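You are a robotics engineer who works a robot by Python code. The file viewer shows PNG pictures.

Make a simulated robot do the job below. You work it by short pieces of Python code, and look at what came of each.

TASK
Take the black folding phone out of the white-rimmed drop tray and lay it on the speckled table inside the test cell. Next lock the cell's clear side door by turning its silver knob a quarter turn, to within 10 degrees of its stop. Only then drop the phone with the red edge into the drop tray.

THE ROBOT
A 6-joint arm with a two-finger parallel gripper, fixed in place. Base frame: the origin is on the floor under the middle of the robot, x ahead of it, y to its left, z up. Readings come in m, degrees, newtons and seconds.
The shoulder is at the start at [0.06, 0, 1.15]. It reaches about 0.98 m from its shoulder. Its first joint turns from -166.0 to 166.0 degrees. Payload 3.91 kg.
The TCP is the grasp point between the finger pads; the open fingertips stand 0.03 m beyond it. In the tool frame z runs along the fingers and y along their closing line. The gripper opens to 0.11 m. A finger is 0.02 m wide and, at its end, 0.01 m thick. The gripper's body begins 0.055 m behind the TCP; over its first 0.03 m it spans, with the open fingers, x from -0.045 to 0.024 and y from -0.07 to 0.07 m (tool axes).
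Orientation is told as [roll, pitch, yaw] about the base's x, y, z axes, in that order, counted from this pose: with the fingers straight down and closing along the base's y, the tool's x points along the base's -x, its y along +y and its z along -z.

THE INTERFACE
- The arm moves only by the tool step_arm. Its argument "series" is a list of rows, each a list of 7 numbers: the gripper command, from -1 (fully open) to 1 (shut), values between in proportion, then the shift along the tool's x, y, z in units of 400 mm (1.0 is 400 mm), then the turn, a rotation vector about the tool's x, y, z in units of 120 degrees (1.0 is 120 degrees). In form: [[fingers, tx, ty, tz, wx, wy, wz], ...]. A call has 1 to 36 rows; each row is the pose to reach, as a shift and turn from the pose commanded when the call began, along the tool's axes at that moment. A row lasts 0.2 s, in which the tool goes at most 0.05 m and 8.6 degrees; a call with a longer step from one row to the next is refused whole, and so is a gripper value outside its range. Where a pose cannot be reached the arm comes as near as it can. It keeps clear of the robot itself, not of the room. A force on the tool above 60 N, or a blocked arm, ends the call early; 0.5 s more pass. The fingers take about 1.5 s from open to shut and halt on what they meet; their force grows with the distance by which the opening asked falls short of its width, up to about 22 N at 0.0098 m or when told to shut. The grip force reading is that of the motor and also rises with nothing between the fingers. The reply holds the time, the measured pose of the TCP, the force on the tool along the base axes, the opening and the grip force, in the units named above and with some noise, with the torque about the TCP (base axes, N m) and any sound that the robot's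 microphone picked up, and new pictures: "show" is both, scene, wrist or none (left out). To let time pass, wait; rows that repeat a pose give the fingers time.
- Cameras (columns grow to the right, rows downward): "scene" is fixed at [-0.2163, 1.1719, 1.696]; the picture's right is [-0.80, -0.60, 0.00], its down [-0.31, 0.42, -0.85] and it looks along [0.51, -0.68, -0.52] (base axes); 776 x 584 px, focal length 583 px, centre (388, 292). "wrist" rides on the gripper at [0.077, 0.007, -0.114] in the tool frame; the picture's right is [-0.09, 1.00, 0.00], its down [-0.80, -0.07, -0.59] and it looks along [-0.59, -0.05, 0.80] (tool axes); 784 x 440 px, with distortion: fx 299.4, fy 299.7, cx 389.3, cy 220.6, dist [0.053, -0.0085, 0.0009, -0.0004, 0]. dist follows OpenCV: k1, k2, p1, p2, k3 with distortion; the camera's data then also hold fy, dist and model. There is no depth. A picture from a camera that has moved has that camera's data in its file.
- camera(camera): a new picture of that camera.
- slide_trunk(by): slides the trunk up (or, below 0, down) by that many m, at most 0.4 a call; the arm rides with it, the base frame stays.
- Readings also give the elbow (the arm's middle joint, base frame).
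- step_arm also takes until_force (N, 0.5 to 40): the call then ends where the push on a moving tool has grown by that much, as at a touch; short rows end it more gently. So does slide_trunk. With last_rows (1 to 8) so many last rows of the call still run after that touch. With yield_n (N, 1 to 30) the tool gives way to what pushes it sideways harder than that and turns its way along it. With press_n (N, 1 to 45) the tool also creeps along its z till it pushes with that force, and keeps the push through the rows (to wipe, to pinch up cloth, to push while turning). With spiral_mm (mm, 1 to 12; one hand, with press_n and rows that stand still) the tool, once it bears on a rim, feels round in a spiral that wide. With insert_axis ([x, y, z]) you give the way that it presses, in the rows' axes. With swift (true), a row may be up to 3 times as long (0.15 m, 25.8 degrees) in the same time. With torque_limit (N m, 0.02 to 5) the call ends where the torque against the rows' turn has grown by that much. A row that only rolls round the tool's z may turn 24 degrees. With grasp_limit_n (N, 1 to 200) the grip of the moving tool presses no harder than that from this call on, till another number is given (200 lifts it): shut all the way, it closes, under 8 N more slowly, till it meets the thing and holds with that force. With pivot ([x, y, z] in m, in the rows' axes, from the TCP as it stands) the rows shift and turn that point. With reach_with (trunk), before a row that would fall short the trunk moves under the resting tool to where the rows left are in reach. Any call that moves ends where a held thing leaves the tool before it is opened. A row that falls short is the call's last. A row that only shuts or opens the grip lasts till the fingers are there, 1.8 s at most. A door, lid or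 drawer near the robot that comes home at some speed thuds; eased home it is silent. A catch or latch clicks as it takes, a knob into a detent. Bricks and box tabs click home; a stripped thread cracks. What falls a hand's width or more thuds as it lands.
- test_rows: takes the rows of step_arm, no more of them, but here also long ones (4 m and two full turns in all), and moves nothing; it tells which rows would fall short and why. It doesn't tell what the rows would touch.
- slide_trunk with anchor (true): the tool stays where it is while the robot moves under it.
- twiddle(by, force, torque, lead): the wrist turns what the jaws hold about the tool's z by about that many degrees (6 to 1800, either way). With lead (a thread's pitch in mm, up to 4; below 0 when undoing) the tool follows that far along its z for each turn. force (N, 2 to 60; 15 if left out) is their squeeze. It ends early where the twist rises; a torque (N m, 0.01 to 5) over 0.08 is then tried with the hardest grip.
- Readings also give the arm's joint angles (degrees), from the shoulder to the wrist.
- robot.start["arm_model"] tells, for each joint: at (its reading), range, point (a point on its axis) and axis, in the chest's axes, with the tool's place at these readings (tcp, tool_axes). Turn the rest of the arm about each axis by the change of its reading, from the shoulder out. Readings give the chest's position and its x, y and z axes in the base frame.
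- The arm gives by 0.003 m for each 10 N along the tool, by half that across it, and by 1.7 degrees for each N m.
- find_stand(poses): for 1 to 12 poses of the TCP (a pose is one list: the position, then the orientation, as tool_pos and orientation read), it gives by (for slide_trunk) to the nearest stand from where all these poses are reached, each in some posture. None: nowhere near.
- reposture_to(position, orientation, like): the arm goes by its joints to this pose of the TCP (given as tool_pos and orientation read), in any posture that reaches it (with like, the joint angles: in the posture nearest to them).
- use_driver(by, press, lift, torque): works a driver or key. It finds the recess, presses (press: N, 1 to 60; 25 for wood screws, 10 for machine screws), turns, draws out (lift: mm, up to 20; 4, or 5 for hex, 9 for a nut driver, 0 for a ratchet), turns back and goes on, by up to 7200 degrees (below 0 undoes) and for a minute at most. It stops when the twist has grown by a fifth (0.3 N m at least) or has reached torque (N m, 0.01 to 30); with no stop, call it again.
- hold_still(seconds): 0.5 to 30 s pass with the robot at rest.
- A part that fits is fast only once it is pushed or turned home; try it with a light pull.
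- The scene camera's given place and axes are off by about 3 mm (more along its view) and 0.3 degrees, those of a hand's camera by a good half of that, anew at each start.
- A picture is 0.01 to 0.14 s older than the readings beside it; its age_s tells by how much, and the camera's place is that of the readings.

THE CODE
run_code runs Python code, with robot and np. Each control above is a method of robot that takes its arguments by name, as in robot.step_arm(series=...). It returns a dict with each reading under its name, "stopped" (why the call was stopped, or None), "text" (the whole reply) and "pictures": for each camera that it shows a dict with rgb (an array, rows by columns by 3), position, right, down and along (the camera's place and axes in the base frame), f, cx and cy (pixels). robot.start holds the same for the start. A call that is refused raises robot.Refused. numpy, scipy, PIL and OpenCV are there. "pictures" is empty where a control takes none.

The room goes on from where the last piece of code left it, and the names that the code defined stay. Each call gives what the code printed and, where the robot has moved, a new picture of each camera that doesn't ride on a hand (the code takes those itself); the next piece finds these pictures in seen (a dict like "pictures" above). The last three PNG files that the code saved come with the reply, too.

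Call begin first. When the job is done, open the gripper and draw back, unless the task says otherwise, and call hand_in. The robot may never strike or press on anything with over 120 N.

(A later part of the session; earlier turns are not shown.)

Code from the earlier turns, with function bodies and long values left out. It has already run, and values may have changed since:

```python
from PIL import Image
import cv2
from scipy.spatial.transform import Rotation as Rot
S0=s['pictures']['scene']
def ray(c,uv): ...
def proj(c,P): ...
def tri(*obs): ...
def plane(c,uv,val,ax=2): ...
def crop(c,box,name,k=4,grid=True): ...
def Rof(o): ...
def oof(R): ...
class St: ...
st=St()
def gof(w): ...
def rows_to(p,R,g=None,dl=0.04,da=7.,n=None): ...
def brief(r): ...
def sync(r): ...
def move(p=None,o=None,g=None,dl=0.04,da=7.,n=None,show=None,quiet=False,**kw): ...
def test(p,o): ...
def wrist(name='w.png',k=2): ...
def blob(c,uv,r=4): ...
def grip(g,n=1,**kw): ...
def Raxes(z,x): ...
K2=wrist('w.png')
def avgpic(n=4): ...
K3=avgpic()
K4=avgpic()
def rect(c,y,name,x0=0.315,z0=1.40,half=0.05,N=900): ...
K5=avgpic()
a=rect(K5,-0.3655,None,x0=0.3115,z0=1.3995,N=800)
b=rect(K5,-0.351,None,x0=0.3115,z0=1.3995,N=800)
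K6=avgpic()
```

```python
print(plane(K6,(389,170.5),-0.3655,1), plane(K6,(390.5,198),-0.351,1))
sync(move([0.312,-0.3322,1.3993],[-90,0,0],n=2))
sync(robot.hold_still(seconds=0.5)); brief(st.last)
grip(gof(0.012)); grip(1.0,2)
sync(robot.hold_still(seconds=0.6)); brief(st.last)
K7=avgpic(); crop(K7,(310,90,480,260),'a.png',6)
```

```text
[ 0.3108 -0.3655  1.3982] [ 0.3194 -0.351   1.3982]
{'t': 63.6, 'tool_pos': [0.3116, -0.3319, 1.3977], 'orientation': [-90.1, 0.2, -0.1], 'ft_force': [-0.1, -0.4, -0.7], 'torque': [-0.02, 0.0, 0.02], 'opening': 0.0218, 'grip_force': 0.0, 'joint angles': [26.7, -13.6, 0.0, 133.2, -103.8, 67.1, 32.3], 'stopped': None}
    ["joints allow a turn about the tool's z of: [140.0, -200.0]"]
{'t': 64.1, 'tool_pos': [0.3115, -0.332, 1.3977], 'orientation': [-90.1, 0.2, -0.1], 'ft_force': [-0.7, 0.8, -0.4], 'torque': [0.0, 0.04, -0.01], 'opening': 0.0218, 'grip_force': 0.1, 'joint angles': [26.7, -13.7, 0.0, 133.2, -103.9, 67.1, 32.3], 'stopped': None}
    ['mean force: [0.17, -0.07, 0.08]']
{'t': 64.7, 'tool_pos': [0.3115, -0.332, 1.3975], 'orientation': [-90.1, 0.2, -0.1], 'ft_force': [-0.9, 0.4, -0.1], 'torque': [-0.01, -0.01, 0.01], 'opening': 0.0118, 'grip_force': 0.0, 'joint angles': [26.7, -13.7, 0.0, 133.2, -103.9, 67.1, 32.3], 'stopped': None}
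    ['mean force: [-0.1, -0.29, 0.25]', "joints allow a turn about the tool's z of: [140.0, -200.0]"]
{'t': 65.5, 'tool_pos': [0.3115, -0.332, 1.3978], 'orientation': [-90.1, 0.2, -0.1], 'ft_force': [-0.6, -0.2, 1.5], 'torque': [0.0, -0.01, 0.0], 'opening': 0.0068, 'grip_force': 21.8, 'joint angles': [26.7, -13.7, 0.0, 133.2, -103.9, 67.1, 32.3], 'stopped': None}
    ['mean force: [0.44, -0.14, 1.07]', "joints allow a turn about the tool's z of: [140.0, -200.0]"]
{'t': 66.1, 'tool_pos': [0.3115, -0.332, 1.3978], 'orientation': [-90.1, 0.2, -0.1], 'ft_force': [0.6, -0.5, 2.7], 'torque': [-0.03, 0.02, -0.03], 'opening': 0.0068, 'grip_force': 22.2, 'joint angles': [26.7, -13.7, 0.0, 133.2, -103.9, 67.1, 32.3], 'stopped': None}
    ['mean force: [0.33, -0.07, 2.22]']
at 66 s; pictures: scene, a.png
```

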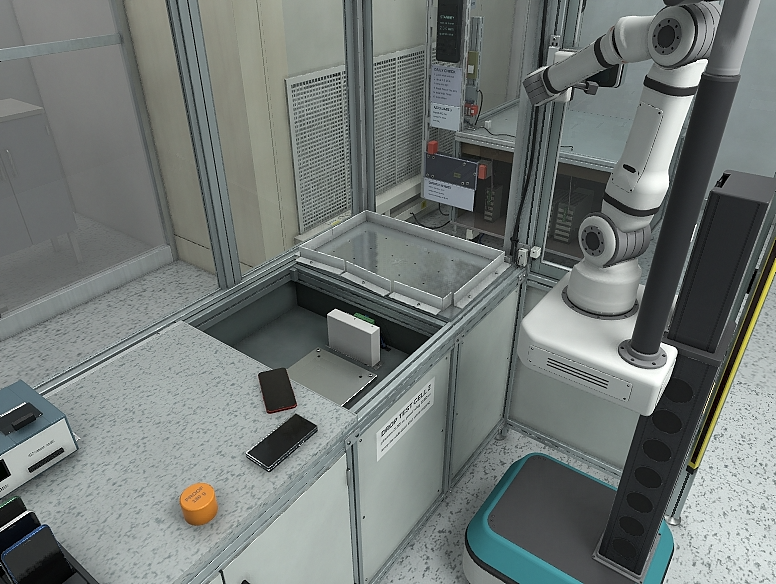

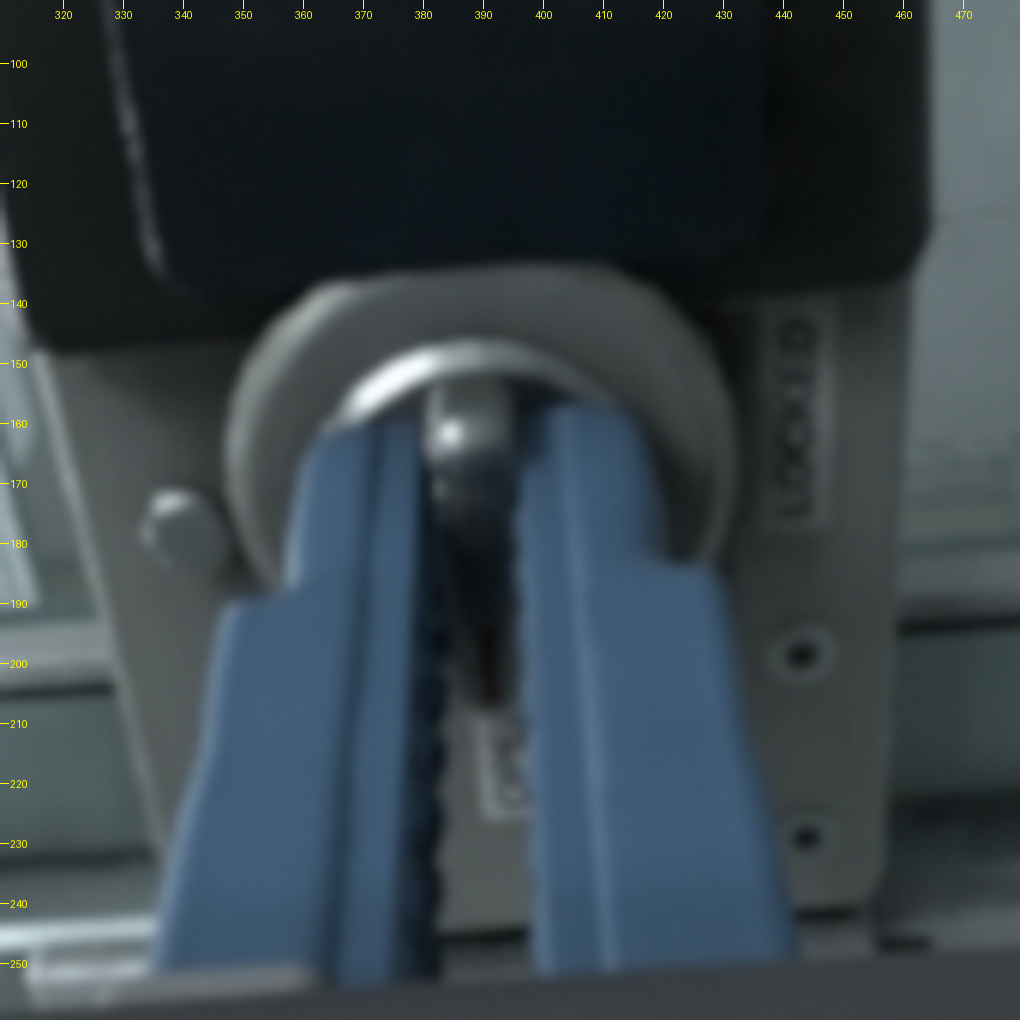

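```python
Rk0=st.R.copy()
def rollnow(r): return Rot.from_matrix(Rk0.T@Rof(r['orientation'])).as_rotvec(degrees=True)
def roll(a,step=3.,**kw):
    n=max(1,int(np.ceil(abs(a)/step)))
    r=robot.step_arm(series=[[st.g,0,0,0,0,0,a*i/n/120] for i in range(1,n+1)],**kw); sync(r); brief(r); print('roll',rollnow(r)); return r
for a in (-15,-25):
    r=roll(a,torque_limit=0.35)
    if r['stopped']: break
K8=avgpic(); crop(K8,(290,70,500,280),'a.png',5)
```

```text
{'t': 68.0, 'tool_pos': [0.3115, -0.3321, 1.3978], 'orientation': [-90.0, 14.8, -0.1], 'ft_force': [-0.3, 0.7, -0.5], 'torque': [-0.01, 0.03, 0.0], 'opening': 0.0068, 'grip_force': 21.7, 'joint angles': [26.7, -13.7, 0.0, 133.2, -103.8, 67.1, 17.6], 'stopped': None}
    ["joints allow a turn about the tool's z of: [150.0, -190.0]"]
roll [ -0.0995  -0.0127 -14.6   ]
{'t': 70.1, 'tool_pos': [0.3115, -0.3324, 1.3978], 'orientation': [-89.7, 39.5, 0.2], 'ft_force': [-0.3, 1.1, -6.1], 'torque': [0.17, -0.01, -0.03], 'opening': 0.0068, 'grip_force': 22.5, 'joint angles': [26.8, -13.8, 0.0, 133.2, -103.7, 66.9, -7.4], 'stopped': None}
    ["joints allow a turn about the tool's z of: [180.0, -160.0]"]
roll [ -0.2803  -0.2192 -39.3004]
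at 70 s; pictures: scene, a.png
```

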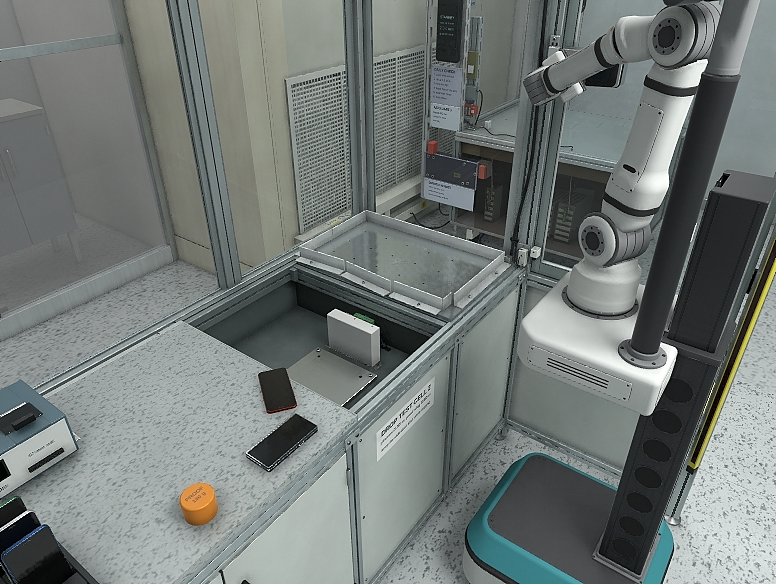

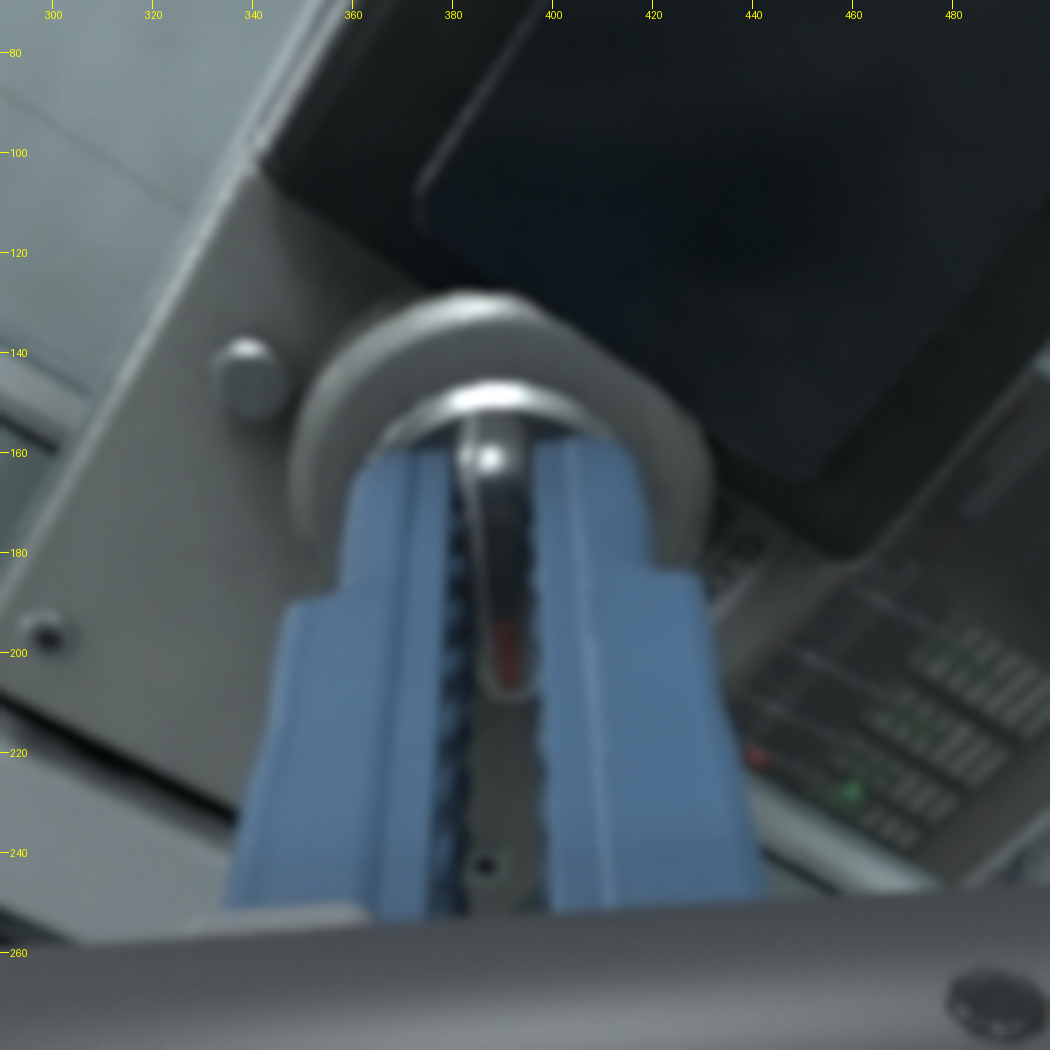

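```python
def roll2(a,dp=(0,0,0),step=3.,**kw):
    n=max(1,int(np.ceil(abs(a)/step))); d=st.R.T@np.array(dp)/0.4
    r=robot.step_arm(series=[[st.g,*(d*i/n).tolist(),0,0,a*i/n/120] for i in range(1,n+1)],**kw); sync(r); brief(r); print('roll',rollnow(r)); return r
r=roll2(-20,(0,0,-0.0008),torque_limit=0.3)
r=robot.hold_still(seconds=0.5); brief(r)
F=np.array(r['mean force'])
if not r['stopped'] and np.linalg.norm(F)<12:
    r=roll2(-20,(F[0]*0.00012,0,F[2]*0.00012),torque_limit=0.3)
    r=robot.hold_still(seconds=0.5); brief(r)
```

```text
{'t': 71.8, 'tool_pos': [0.3114, -0.3322, 1.3978], 'orientation': [-89.9, 59.9, 0.3], 'ft_force': [-0.5, 0.2, 0.3], 'torque': [0.19, -0.01, -0.04], 'opening': 0.0068, 'grip_force': 21.8, 'joint angles': [26.8, -13.8, 0.0, 133.2, -103.8, 66.8, -27.6], 'stopped': None}
    ["joints allow a turn about the tool's z of: [200.0, -140.0]"]
roll [  0.0281  -0.3624 -59.6997]
{'t': 72.3, 'tool_pos': [0.3114, -0.3322, 1.3978], 'orientation': [-89.9, 59.9, 0.3], 'ft_force': [1.0, -0.5, -0.5], 'torque': [0.21, 0.01, 0.01], 'opening': 0.0068, 'grip_force': 22.5, 'joint angles': [26.8, -13.8, 0.0, 133.2, -103.9, 66.8, -27.6], 'stopped': None}
    ['mean force: [-0.42, 0.11, -0.48]']
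{'t': 74.0, 'tool_pos': [0.3113, -0.332, 1.3977], 'orientation': [-89.4, 79.9, 0.5], 'ft_force': [-0.6, 0.4, 0.2], 'torque': [0.02, 0.03, -0.02], 'opening': 0.0068, 'grip_force': 22.5, 'joint angles': [26.8, -13.8, 0.0, 133.3, -103.9, 66.8, -47.6], 'stopped': None}
    ["joints allow a turn about the tool's z of: [220.0, -120.0]"]
roll [ -0.1643  -0.1508 -79.7005]
{'t': 74.5, 'tool_pos': [0.3113, -0.332, 1.3977], 'orientation': [-89.4, 79.8, 0.6], 'ft_force': [-0.2, 0.9, 0.7], 'torque': [0.01, 0.01, 0.03], 'opening': 0.0068, 'grip_force': 21.1, 'joint angles': [26.8, -13.8, 0.0, 133.3, -103.9, 66.8, -47.6], 'stopped': None}
    ['mean force: [-0.54, 0.24, -0.22]']
at 74 s; pictures: scene
```

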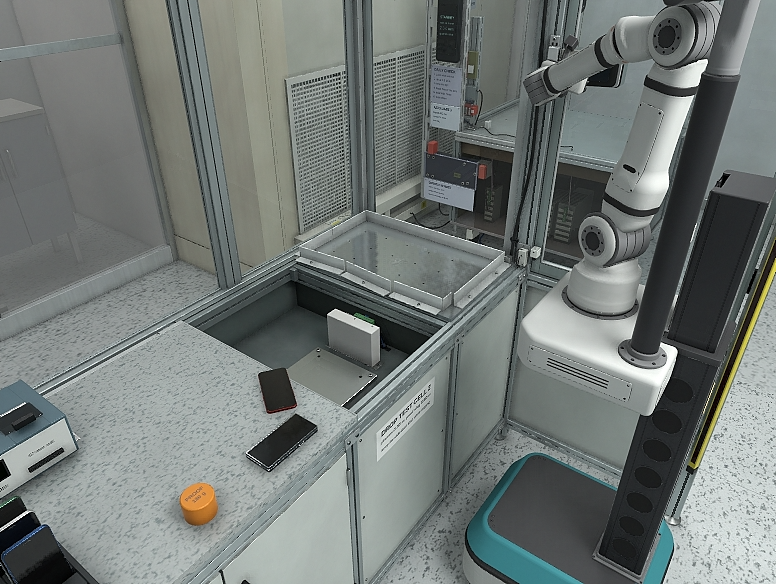

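```python
r=roll2(-15,step=1.0,torque_limit=0.15)
r=robot.hold_still(seconds=0.5); brief(r); print(rollnow(r))
K9=avgpic(); crop(K9,(290,70,500,280),'a.png',5)
```

```text
{'t': 77.2, 'tool_pos': [0.3113, -0.332, 1.3977], 'orientation': [39.8, 89.9, 129.9], 'ft_force': [0.0, 0.9, 0.0], 'torque': [0.05, -0.04, 0.02], 'opening': 0.0068, 'grip_force': 21.9, 'joint angles': [26.8, -13.8, 0.0, 133.2, -103.9, 66.9, -57.8], 'stopped': 'stopped in row 12: the torque grew by the amount asked; the commanded pose is now the measured one'}
    ["joints allow a turn about the tool's z of: [230.0, -110.0]", 'heard: click', 'stopped in row 12: the torque grew by the amount asked; the commanded pose is now the measured one']
roll [  0.0186  -0.2955 -89.8638]
{'t': 77.7, 'tool_pos': [0.3113, -0.332, 1.3977], 'orientation': [32.6, 89.9, 122.6], 'ft_force': [0.1, 0.0, 0.5], 'torque': [0.01, -0.06, -0.01], 'opening': 0.0068, 'grip_force': 21.8, 'joint angles': [26.8, -13.8, 0.0, 133.2, -103.9, 66.9, -57.8], 'stopped': None}
    ['mean force: [0.27, 0.02, 1.08]']
[ -0.066   -0.223  -89.8538]
at 78 s; pictures: scene, a.png
```

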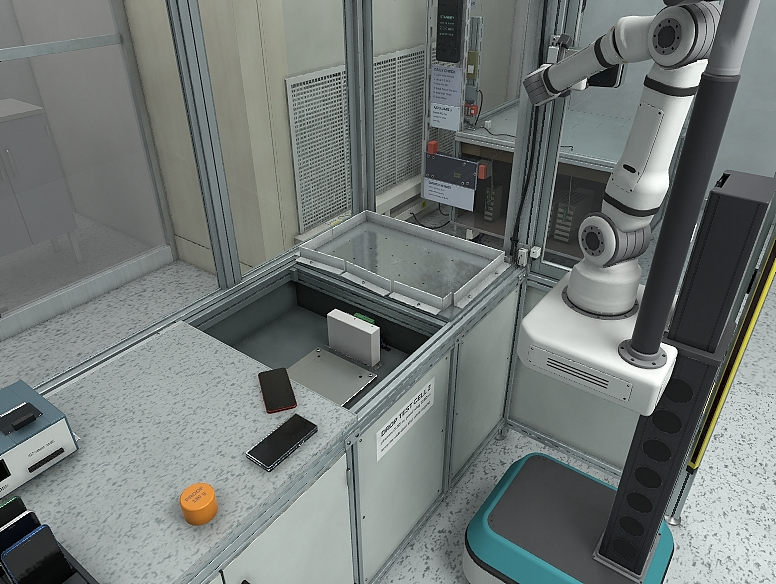

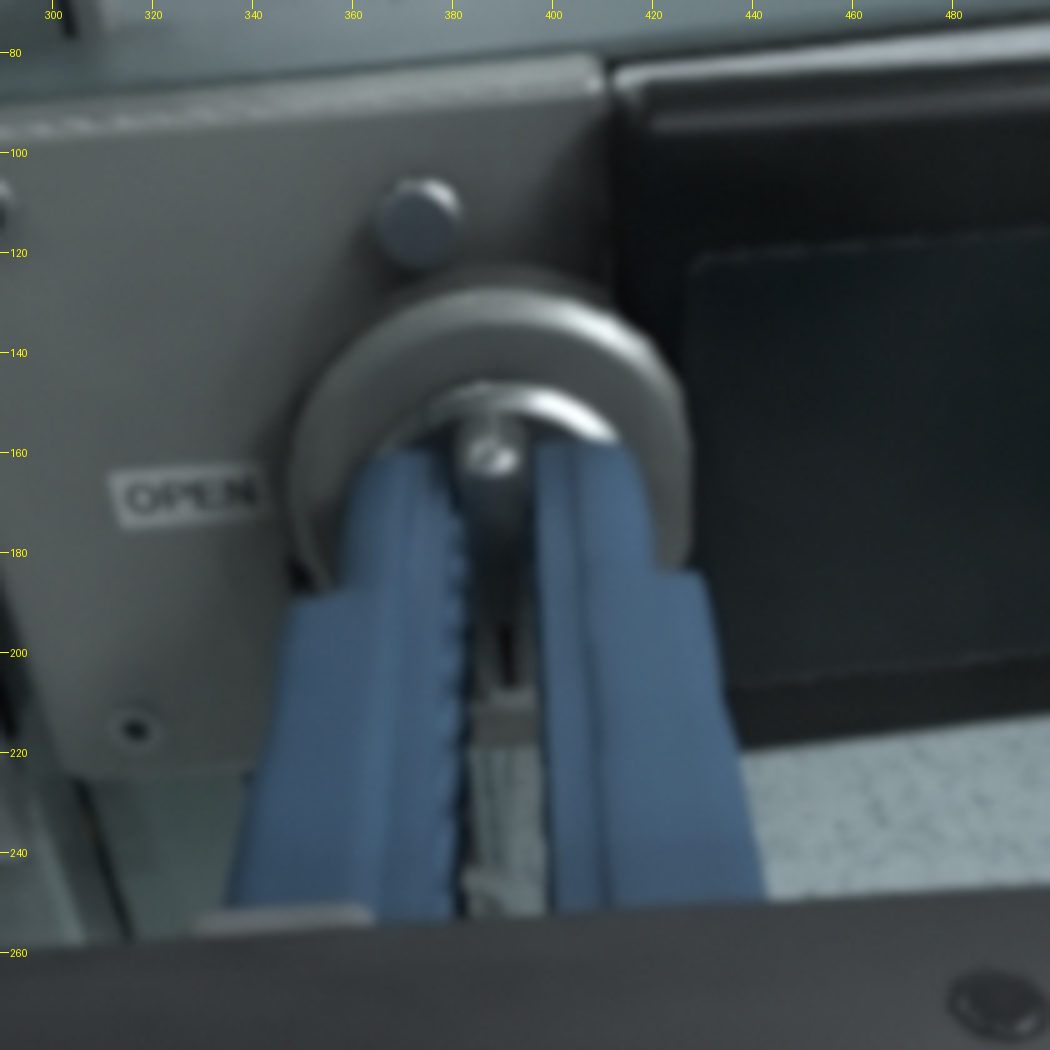

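```python
sync(st.last)
grip(gof(0.025))
sync(move(st.p+[0,0.05,0],dl=0.008))
grip(-1.)
sync(move([0.315,-0.255,1.39],dl=0.01))
sync(robot.hold_still(seconds=1.0)); brief(st.last)
K10=avgpic(); Image.fromarray(K10['rgb']).resize((1568,880),Image.BICUBIC).save('w.png')
rect(K10,-0.351,'a.png',x0=0.3115,z0=1.398,half=0.07,N=900);
```

```text
{'t': 78.3, 'tool_pos': [0.3113, -0.332, 1.3975], 'orientation': [29.1, 89.9, 119.1], 'ft_force': [0.7, -0.5, -0.5], 'torque': [-0.01, 0.03, 0.01], 'opening': 0.0246, 'grip_force': 0.1, 'joint angles': [26.8, -13.8, 0.0, 133.3, -103.9, 66.9, -57.7], 'stopped': None}
    ['mean force: [0.15, -0.07, 0.06]', "joints allow a turn about the tool's z of: [230.0, -110.0]"]
{'t': 80.7, 'tool_pos': [0.3119, -0.2816, 1.3965], 'orientation': [38.1, 89.9, 128.0], 'ft_force': [-0.1, -0.3, -0.2], 'torque': [0.02, 0.02, 0.0], 'opening': 0.0246, 'grip_force': 0.1, 'joint angles': [17.1, -16.6, 0.0, 135.7, -98.4, 75.0, -59.9], 'stopped': None}
    ["joints allow a turn about the tool's z of: [230.0, -110.0]"]
{'t': 82.3, 'tool_pos': [0.312, -0.2815, 1.3967], 'orientation': [40.6, 89.9, 130.7], 'ft_force': [0.5, 0.2, -0.4], 'torque': [0.01, -0.04, 0.0], 'opening': 0.1098, 'grip_force': 0.0, 'joint angles': [17.1, -16.6, 0.0, 135.6, -98.4, 75.1, -59.9], 'stopped': None}
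    ['mean force: [0.14, 0.03, -0.02]', "joints allow a turn about the tool's z of: [230.0, -110.0]"]
{'t': 83.4, 'tool_pos': [0.3152, -0.2571, 1.3919], 'orientation': [41.4, 89.9, 131.3], 'ft_force': [0.3, -0.3, -0.2], 'torque': [0.01, -0.01, 0.0], 'opening': 0.1098, 'grip_force': 0.1, 'joint angles': [11.4, -16.9, 0.0, 136.8, -95.7, 80.2, -59.6], 'stopped': None}
    ["joints allow a turn about the tool's z of: [230.0, -110.0]"]
{'t': 84.4, 'tool_pos': [0.3151, -0.255, 1.3911], 'orientation': [42.8, 89.9, 132.9], 'ft_force': [-0.4, -0.4, 1.0], 'torque': [0.0, 0.0, 0.03], 'opening': 0.1098, 'grip_force': 0.1, 'joint angles': [11.2, -16.8, 0.0, 136.8, -95.6, 80.2, -59.7], 'stopped': None}
    ['mean force: [0.09, 0.28, 0.02]']
at 84 s; pictures: scene, w.png, a.png
```

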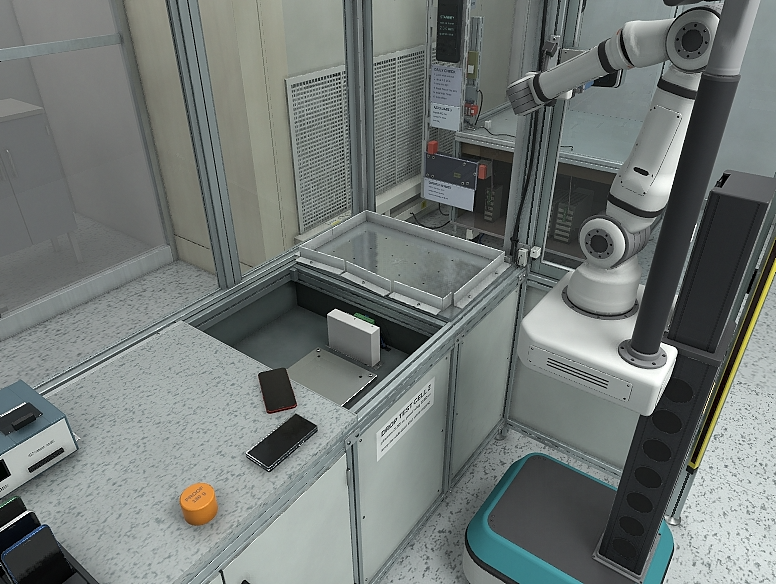

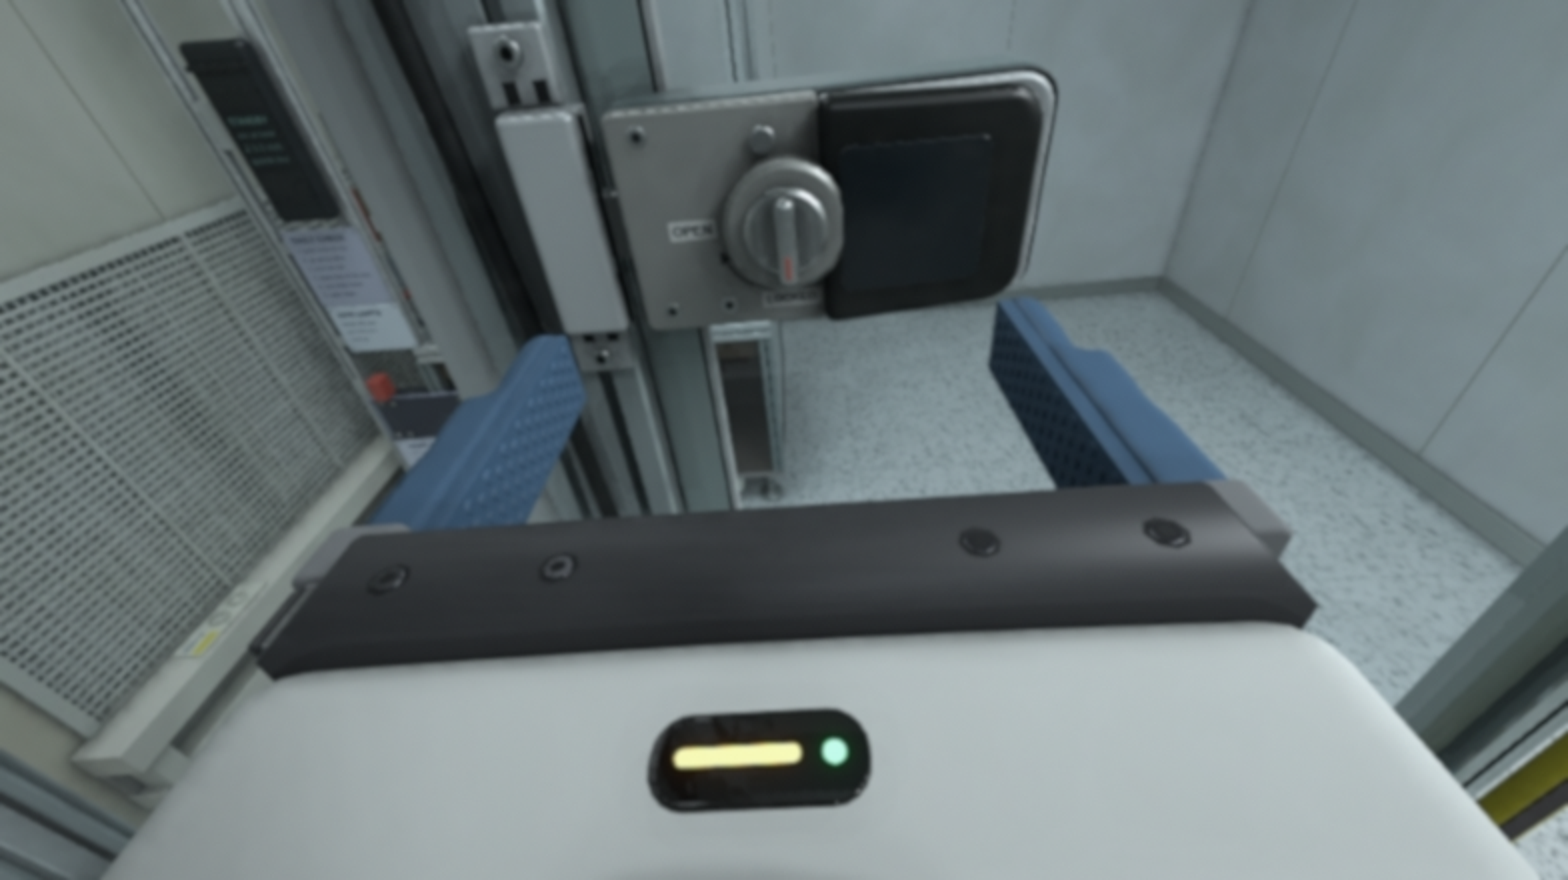

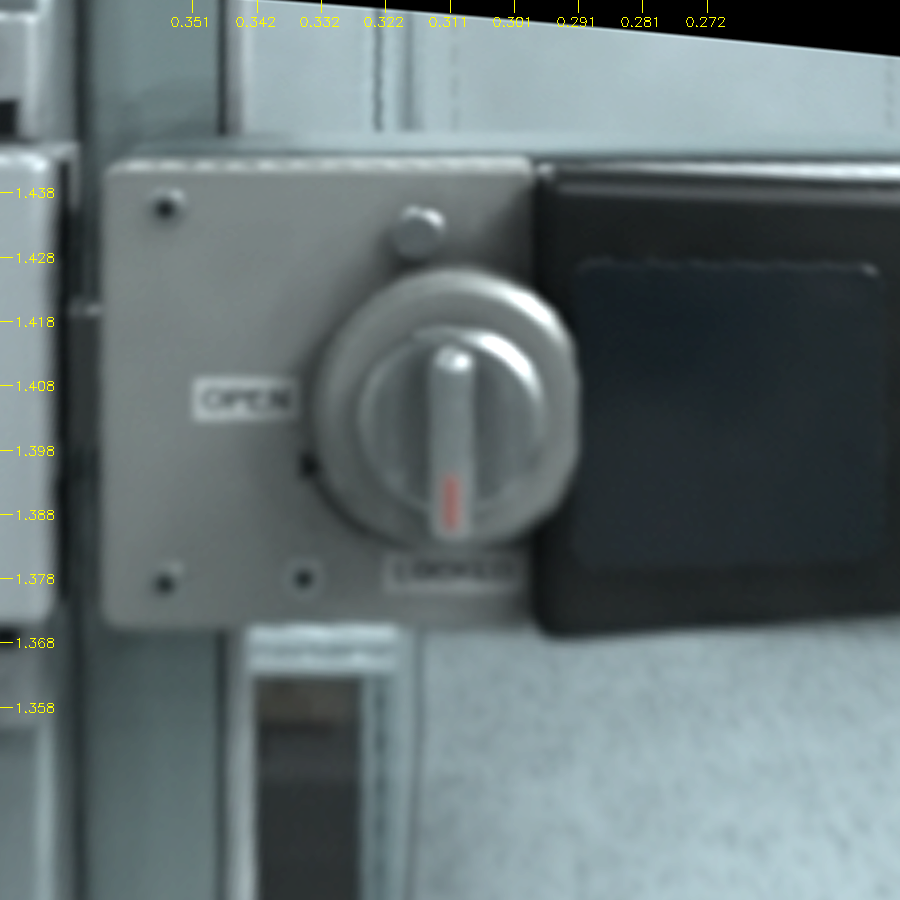

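```python
cs=[robot.camera(camera='scene')['pictures']['scene'] for i in range(6)]
Sa=dict(cs[-1]); Sa['rgb']=np.mean([c['rgb'] for c in cs],0).round().astype(np.uint8)
crop(Sa,(415,0,515,220),'a.png',6,False)
src=np.float32([[376,434],[435,377],[433,406],[377,461]]); dst=np.float32([[0,0],[1000,0],[1000,330],[0,330]])+50
Image.fromarray(cv2.warpPerspective(Sa['rgb'],cv2.getPerspectiveTransform(src,dst),(1100,430),flags=cv2.INTER_CUBIC)).save('b.png')
print(tri((K10,(128,68)),(S0,(448,24))), tri((K10,(165,133)),(S0,(446,82))))
```

```text
(array([ 1.5468, -1.7364,  1.2804]), [0.0029, 0.0029]) (array([ 1.493 , -1.6621,  0.9991]), [0.0071, 0.0071])
at 84 s; pictures: a.png, b.png
```

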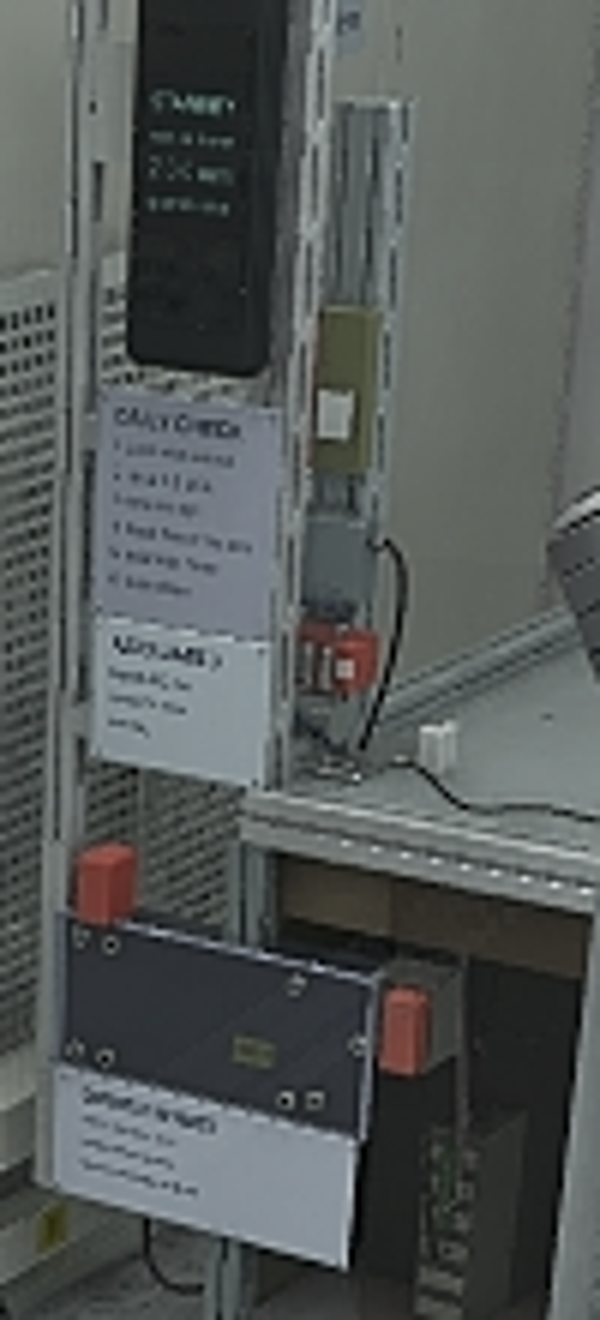

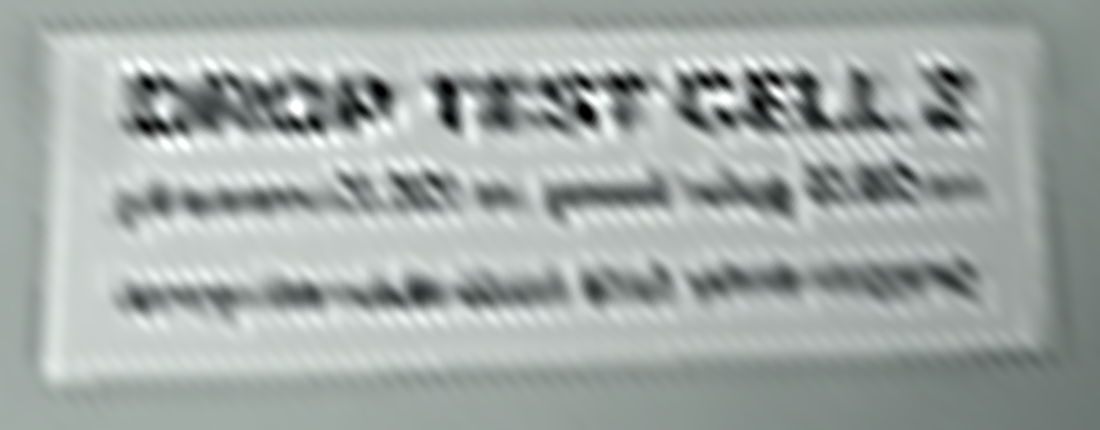

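```python
for uv in [(376,434),(435,377),(433,406),(377,461)]: print(plane(S0,uv,0.40,0))
sync(move([0.35,-0.15,1.39],dl=0.03))
sync(move([0.35,-0.15,1.39],[-90,0,0]))
sync(move([0.44,0.10,1.25],[0,0,0],da=6))
sync(move([0.36,0.33,1.05],[0,0,0]))
print(Rof([0,-25,0]))
print(test([0.30,0.33,0.95],[0,-15,0]))
print(robot.test_rows(series=rows_to([0.30,0.33,0.95],Rof([0,-15,0]),n=1)+rows_to([0.305,0.33,0.80],Rof([0,-22,0]),n=1))['text'])
```

```text
[0.4    0.3894 0.6895]
[0.4    0.1323 0.6902]
[0.4    0.1345 0.5889]
[0.4    0.387  0.5964]
{'t': 85.6, 'tool_pos': [0.3506, -0.1507, 1.3889], 'orientation': [49.8, 89.9, 139.8], 'ft_force': [0.5, -0.9, 1.1], 'torque': [0.01, 0.03, 0.01], 'opening': 0.1098, 'grip_force': 0.0, 'joint angles': [-10.8, -11.2, 0.0, 132.5, -84.3, 99.2, -58.3], 'stopped': None}
    ["joints allow a turn about the tool's z of: [230.0, -110.0]"]
{'t': 88.6, 'tool_pos': [0.3509, -0.15, 1.3906], 'orientation': [-90.1, 0.0, 0.1], 'ft_force': [0.4, -0.8, 0.2], 'torque': [-0.03, 0.01, -0.02], 'opening': 0.1098, 'grip_force': 0.1, 'joint angles': [-10.7, -11.4, 0.0, 132.6, -84.6, 99.0, 31.6], 'stopped': None}
    ["joints allow a turn about the tool's z of: [140.0, -200.0]"]
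{'t': 92.4, 'tool_pos': [0.4388, 0.1018, 1.2506], 'orientation': [-0.2, -0.3, 0.1], 'ft_force': [-0.6, 0.2, 0.6], 'torque': [0.0, -0.04, -0.03], 'opening': 0.1098, 'grip_force': 0.1, 'joint angles': [-15.2, -0.7, 0.0, 111.3, -0.3, 69.4, 15.3], 'stopped': None}
    ["joints allow a turn about the tool's z of: [150.0, -180.0]"]
{'t': 94.6, 'tool_pos': [0.3596, 0.3289, 1.0501], 'orientation': [0.1, 0.2, -0.1], 'ft_force': [0.3, 1.0, -0.5], 'torque': [-0.02, 0.02, 0.0], 'opening': 0.1098, 'grip_force': 0.0, 'joint angles': [-47.6, 20.4, 0.0, 119.0, 0.3, 40.7, 47.4], 'stopped': None}
    ["joints allow a turn about the tool's z of: [120.0, -220.0]"]
[[-0.9063  0.      0.4226]
 [ 0.      1.      0.    ]
 [-0.4226  0.     -0.9063]]
every row is in reach
would fall short: row 2 (row 2: joint 6 at its end (1 is at the shoulder); short by 0.028 m and 1.0 degrees; another posture of the arm reaches the last pose; with reach_with the robot looks for a place from which the rows are in reach)
at 95 s; pictures: scene
```

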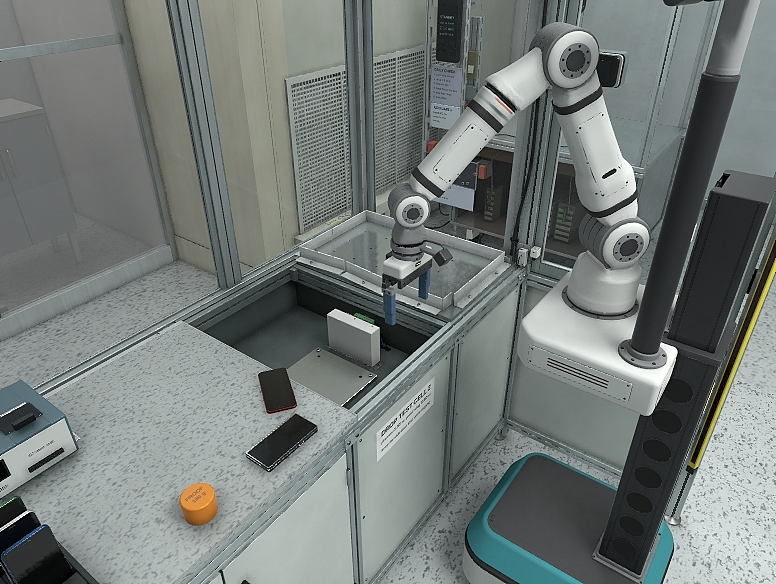

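```python
sync(move([0.29,0.32,1.03],[0,0,0]))
r=robot.slide_trunk(by=-0.28,anchor=True); sync(r); brief(r)
print(test([0.305,0.31,0.78],[0,-15,0]))
```

```text
{'t': 95.5, 'tool_pos': [0.2895, 0.3217, 1.0328], 'orientation': [0.1, 0.0, 0.0], 'ft_force': [0.3, -0.2, 0.8], 'torque': [0.0, 0.01, 0.03], 'opening': 0.1098, 'grip_force': 0.1, 'joint angles': [-54.5, 17.1, 0.0, 128.4, 0.2, 34.4, 54.3], 'stopped': None}
    ["joints allow a turn about the tool's z of: [110.0, -220.0]"]
{'t': 100.2, 'tool_pos': [0.2896, 0.322, 1.0331], 'orientation': [0.3, 0.2, 0.0], 'ft_force': [0.6, 0.3, -0.4], 'torque': [0.0, 0.03, 0.02], 'opening': 0.1098, 'grip_force': 0.0, 'joint angles': [-54.4, -1.9, 0.0, 102.9, 0.2, 78.9, 54.4], 'stopped': None}
every row is in reach
at 100 s; pictures: scene
```

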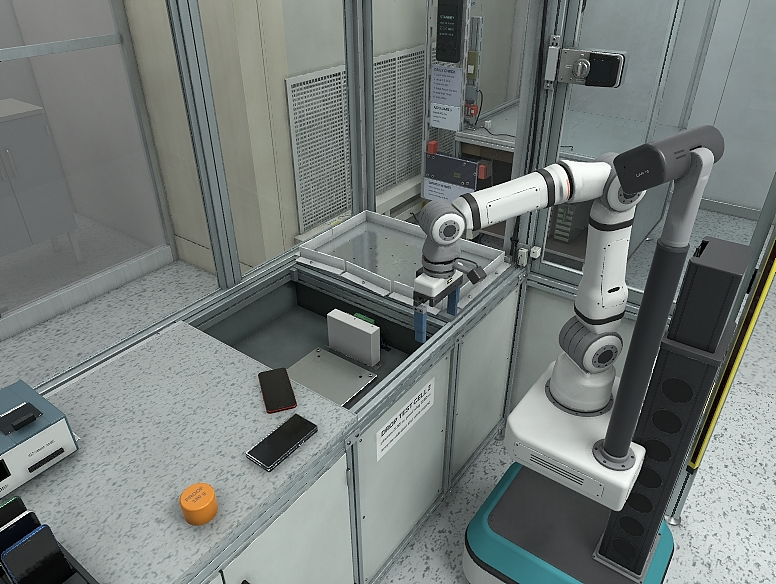

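```python
sync(move([0.30,0.31,0.77],[0,-15,0],dl=0.025))
sync(robot.hold_still(seconds=0.6))
G1=avgpic(); Image.fromarray(G1['rgb']).resize((1568,880),Image.BICUBIC).save('w.png')
def rectx(c,x,name,y0=0.26,z0=0.64,hw=0.15,hh=0.07,k=4500):
    ys=y0+hw-np.arange(int(2*hw*k))/k; zs=z0+hh-np.arange(int(2*hh*k))/k
    Y,Z=np.meshgrid(ys,zs);P=np.stack([np.full_like(Y,x),Y,Z],-1)-c['position']
    xn=(P@c['right'])/(P@c['along']);yn=(P@c['down'])/(P@c['along']);r2=xn**2+yn**2;k1,k2,p1,p2,_=c['dist'];f=1+k1*r2+k2*r2**2
    u=c['cx']+c['f']*xn*f;v=c['cy']+c['fy']*yn*f
    Image.fromarray(cv2.remap(c['rgb'],u.astype(np.float32),v.astype(np.float32),cv2.INTER_CUBIC)).save(name)
rectx(G1,0.40,'a.png')
```

```text
{'t': 102.9, 'tool_pos': [0.2995, 0.3086, 0.7685], 'orientation': [-0.3, -14.9, -0.2], 'ft_force': [0.0, 0.4, -0.4], 'torque': [-0.05, 0.0, -0.03], 'opening': 0.1098, 'grip_force': 0.3, 'joint angles': [-59.0, 12.6, 0.0, 133.4, -27.4, 29.2, 82.6], 'stopped': None}
    ["joints allow a turn about the tool's z of: [90.0, -250.0]"]
at 103 s; pictures: scene, w.png, a.png
```

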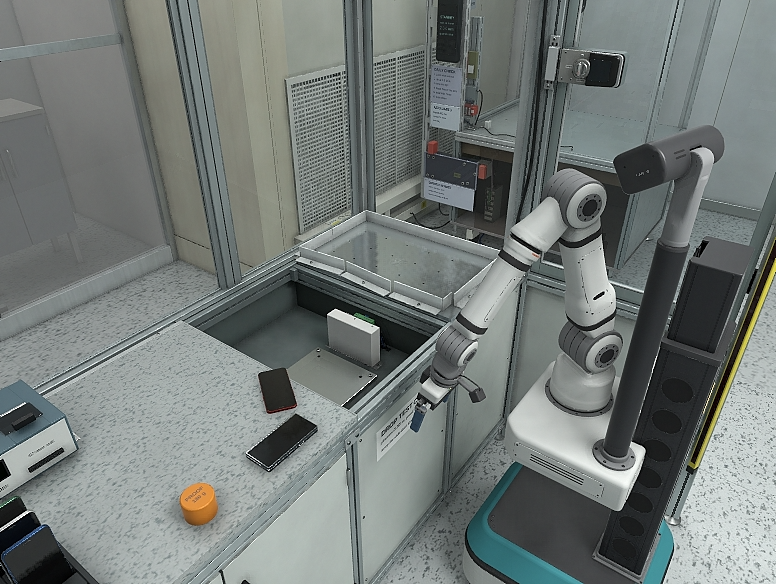

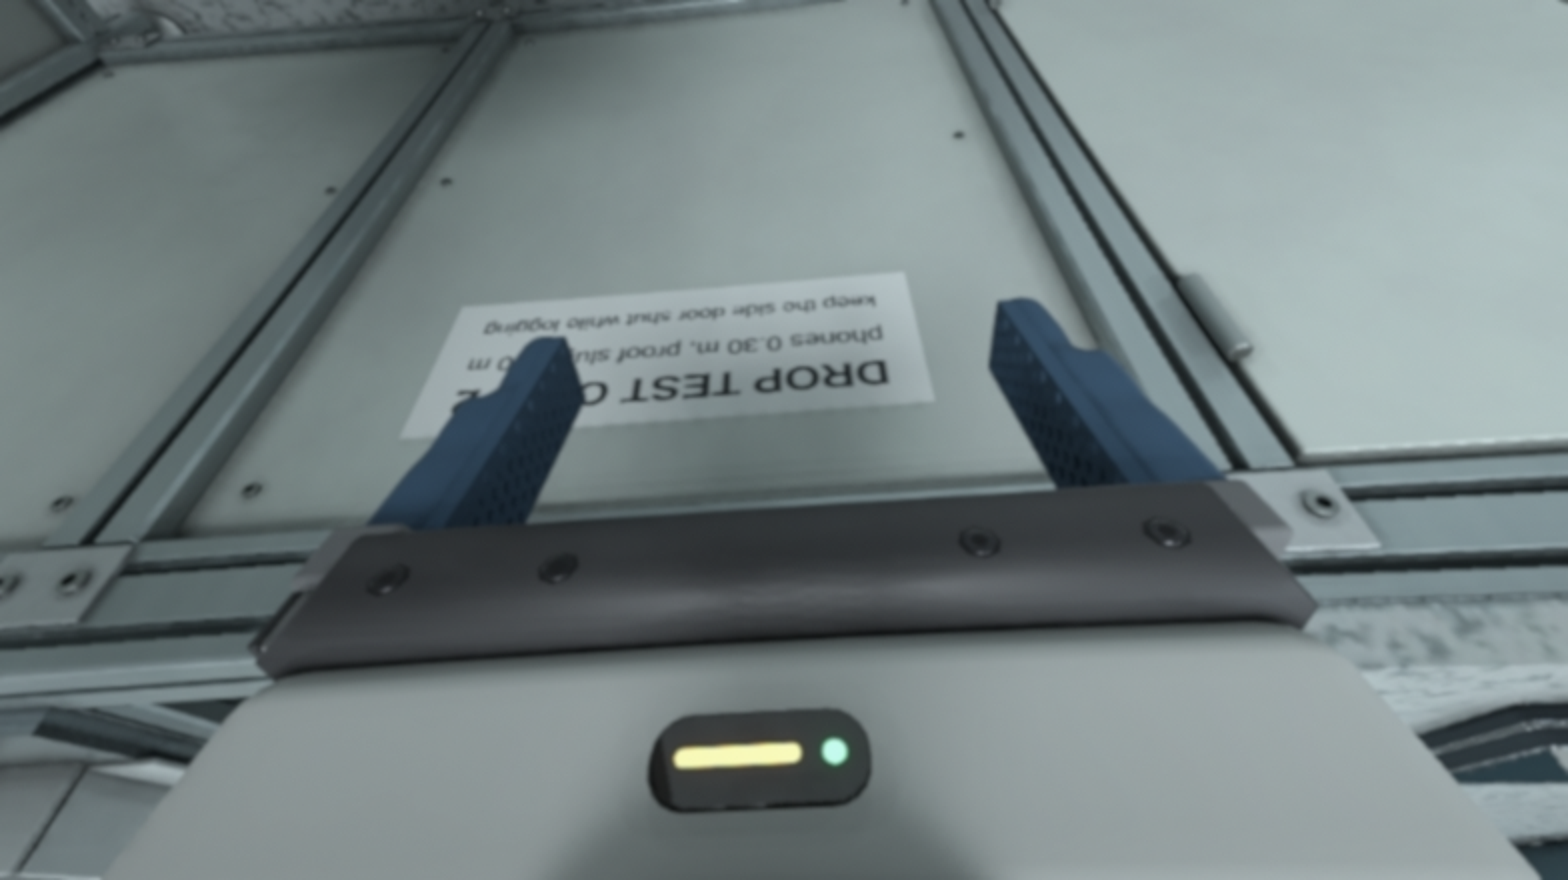

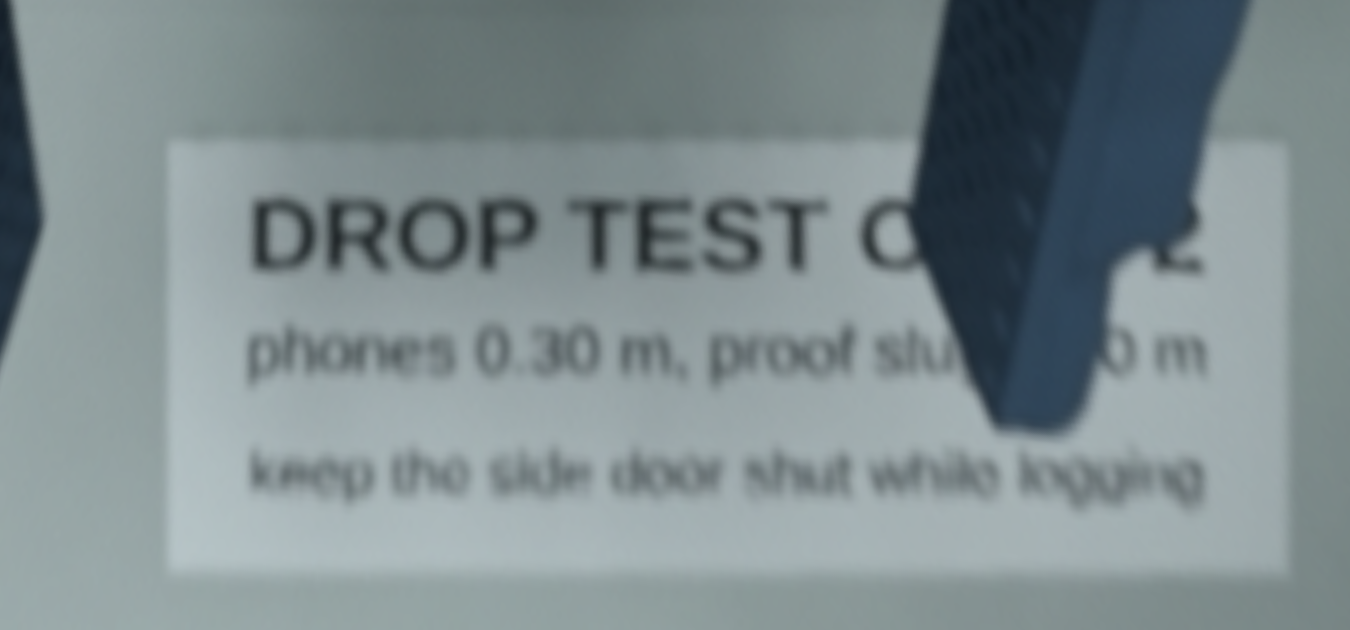

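```python
sync(move([0.29,0.32,1.0],[0,0,0],dl=0.03))
r=robot.slide_trunk(by=0.18,anchor=True); sync(r); brief(r)
sync(move([0.585,0.515,0.93],[0,0,-34.7],dl=0.03))
sync(robot.hold_still(seconds=0.6)); brief(st.last)
P1=avgpic(); Image.fromarray(P1['rgb']).resize((1568,880),Image.BICUBIC).save('w.png')
```

```text
{'t': 105.5, 'tool_pos': [0.2882, 0.3207, 0.9993], 'orientation': [0.0, -0.2, 0.1], 'ft_force': [0.0, 0.3, -0.1], 'torque': [0.0, -0.05, 0.0], 'opening': 0.1098, 'grip_force': 0.1, 'joint angles': [-54.6, -1.6, 0.0, 107.8, -0.2, 73.7, 54.6], 'stopped': None}
    ["joints allow a turn about the tool's z of: [110.0, -220.0]"]
{'t': 108.6, 'tool_pos': [0.2879, 0.3202, 0.9986], 'orientation': [0.0, -0.2, 0.0], 'ft_force': [1.1, -1.1, 0.3], 'torque': [-0.01, 0.0, 0.0], 'opening': 0.1098, 'grip_force': 0.0, 'joint angles': [-54.6, 9.5, 0.0, 125.3, -0.3, 45.1, 54.8], 'stopped': None}
{'t': 111.7, 'tool_pos': [0.5866, 0.5139, 0.9308], 'orientation': [0.0, 0.0, -34.6], 'ft_force': [-0.3, 0.8, -0.2], 'torque': [0.03, -0.02, 0.0], 'opening': 0.1098, 'grip_force': 0.1, 'joint angles': [-44.4, 62.0, 0.0, 44.4, 0.0, 73.7, 78.9], 'stopped': None}
    ["joints allow a turn about the tool's z of: [90.0, -250.0]"]
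{'t': 112.3, 'tool_pos': [0.5867, 0.5141, 0.9305], 'orientation': [0.1, 0.0, -34.6], 'ft_force': [0.1, 0.6, -0.1], 'torque': [0.02, 0.0, 0.01], 'opening': 0.1098, 'grip_force': 0.1, 'joint angles': [-44.4, 61.8, 0.0, 44.8, 0.0, 73.4, 78.9], 'stopped': None}
    ['mean force: [0.24, 0.2, -0.16]']
at 112 s; pictures: scene, w.png
```

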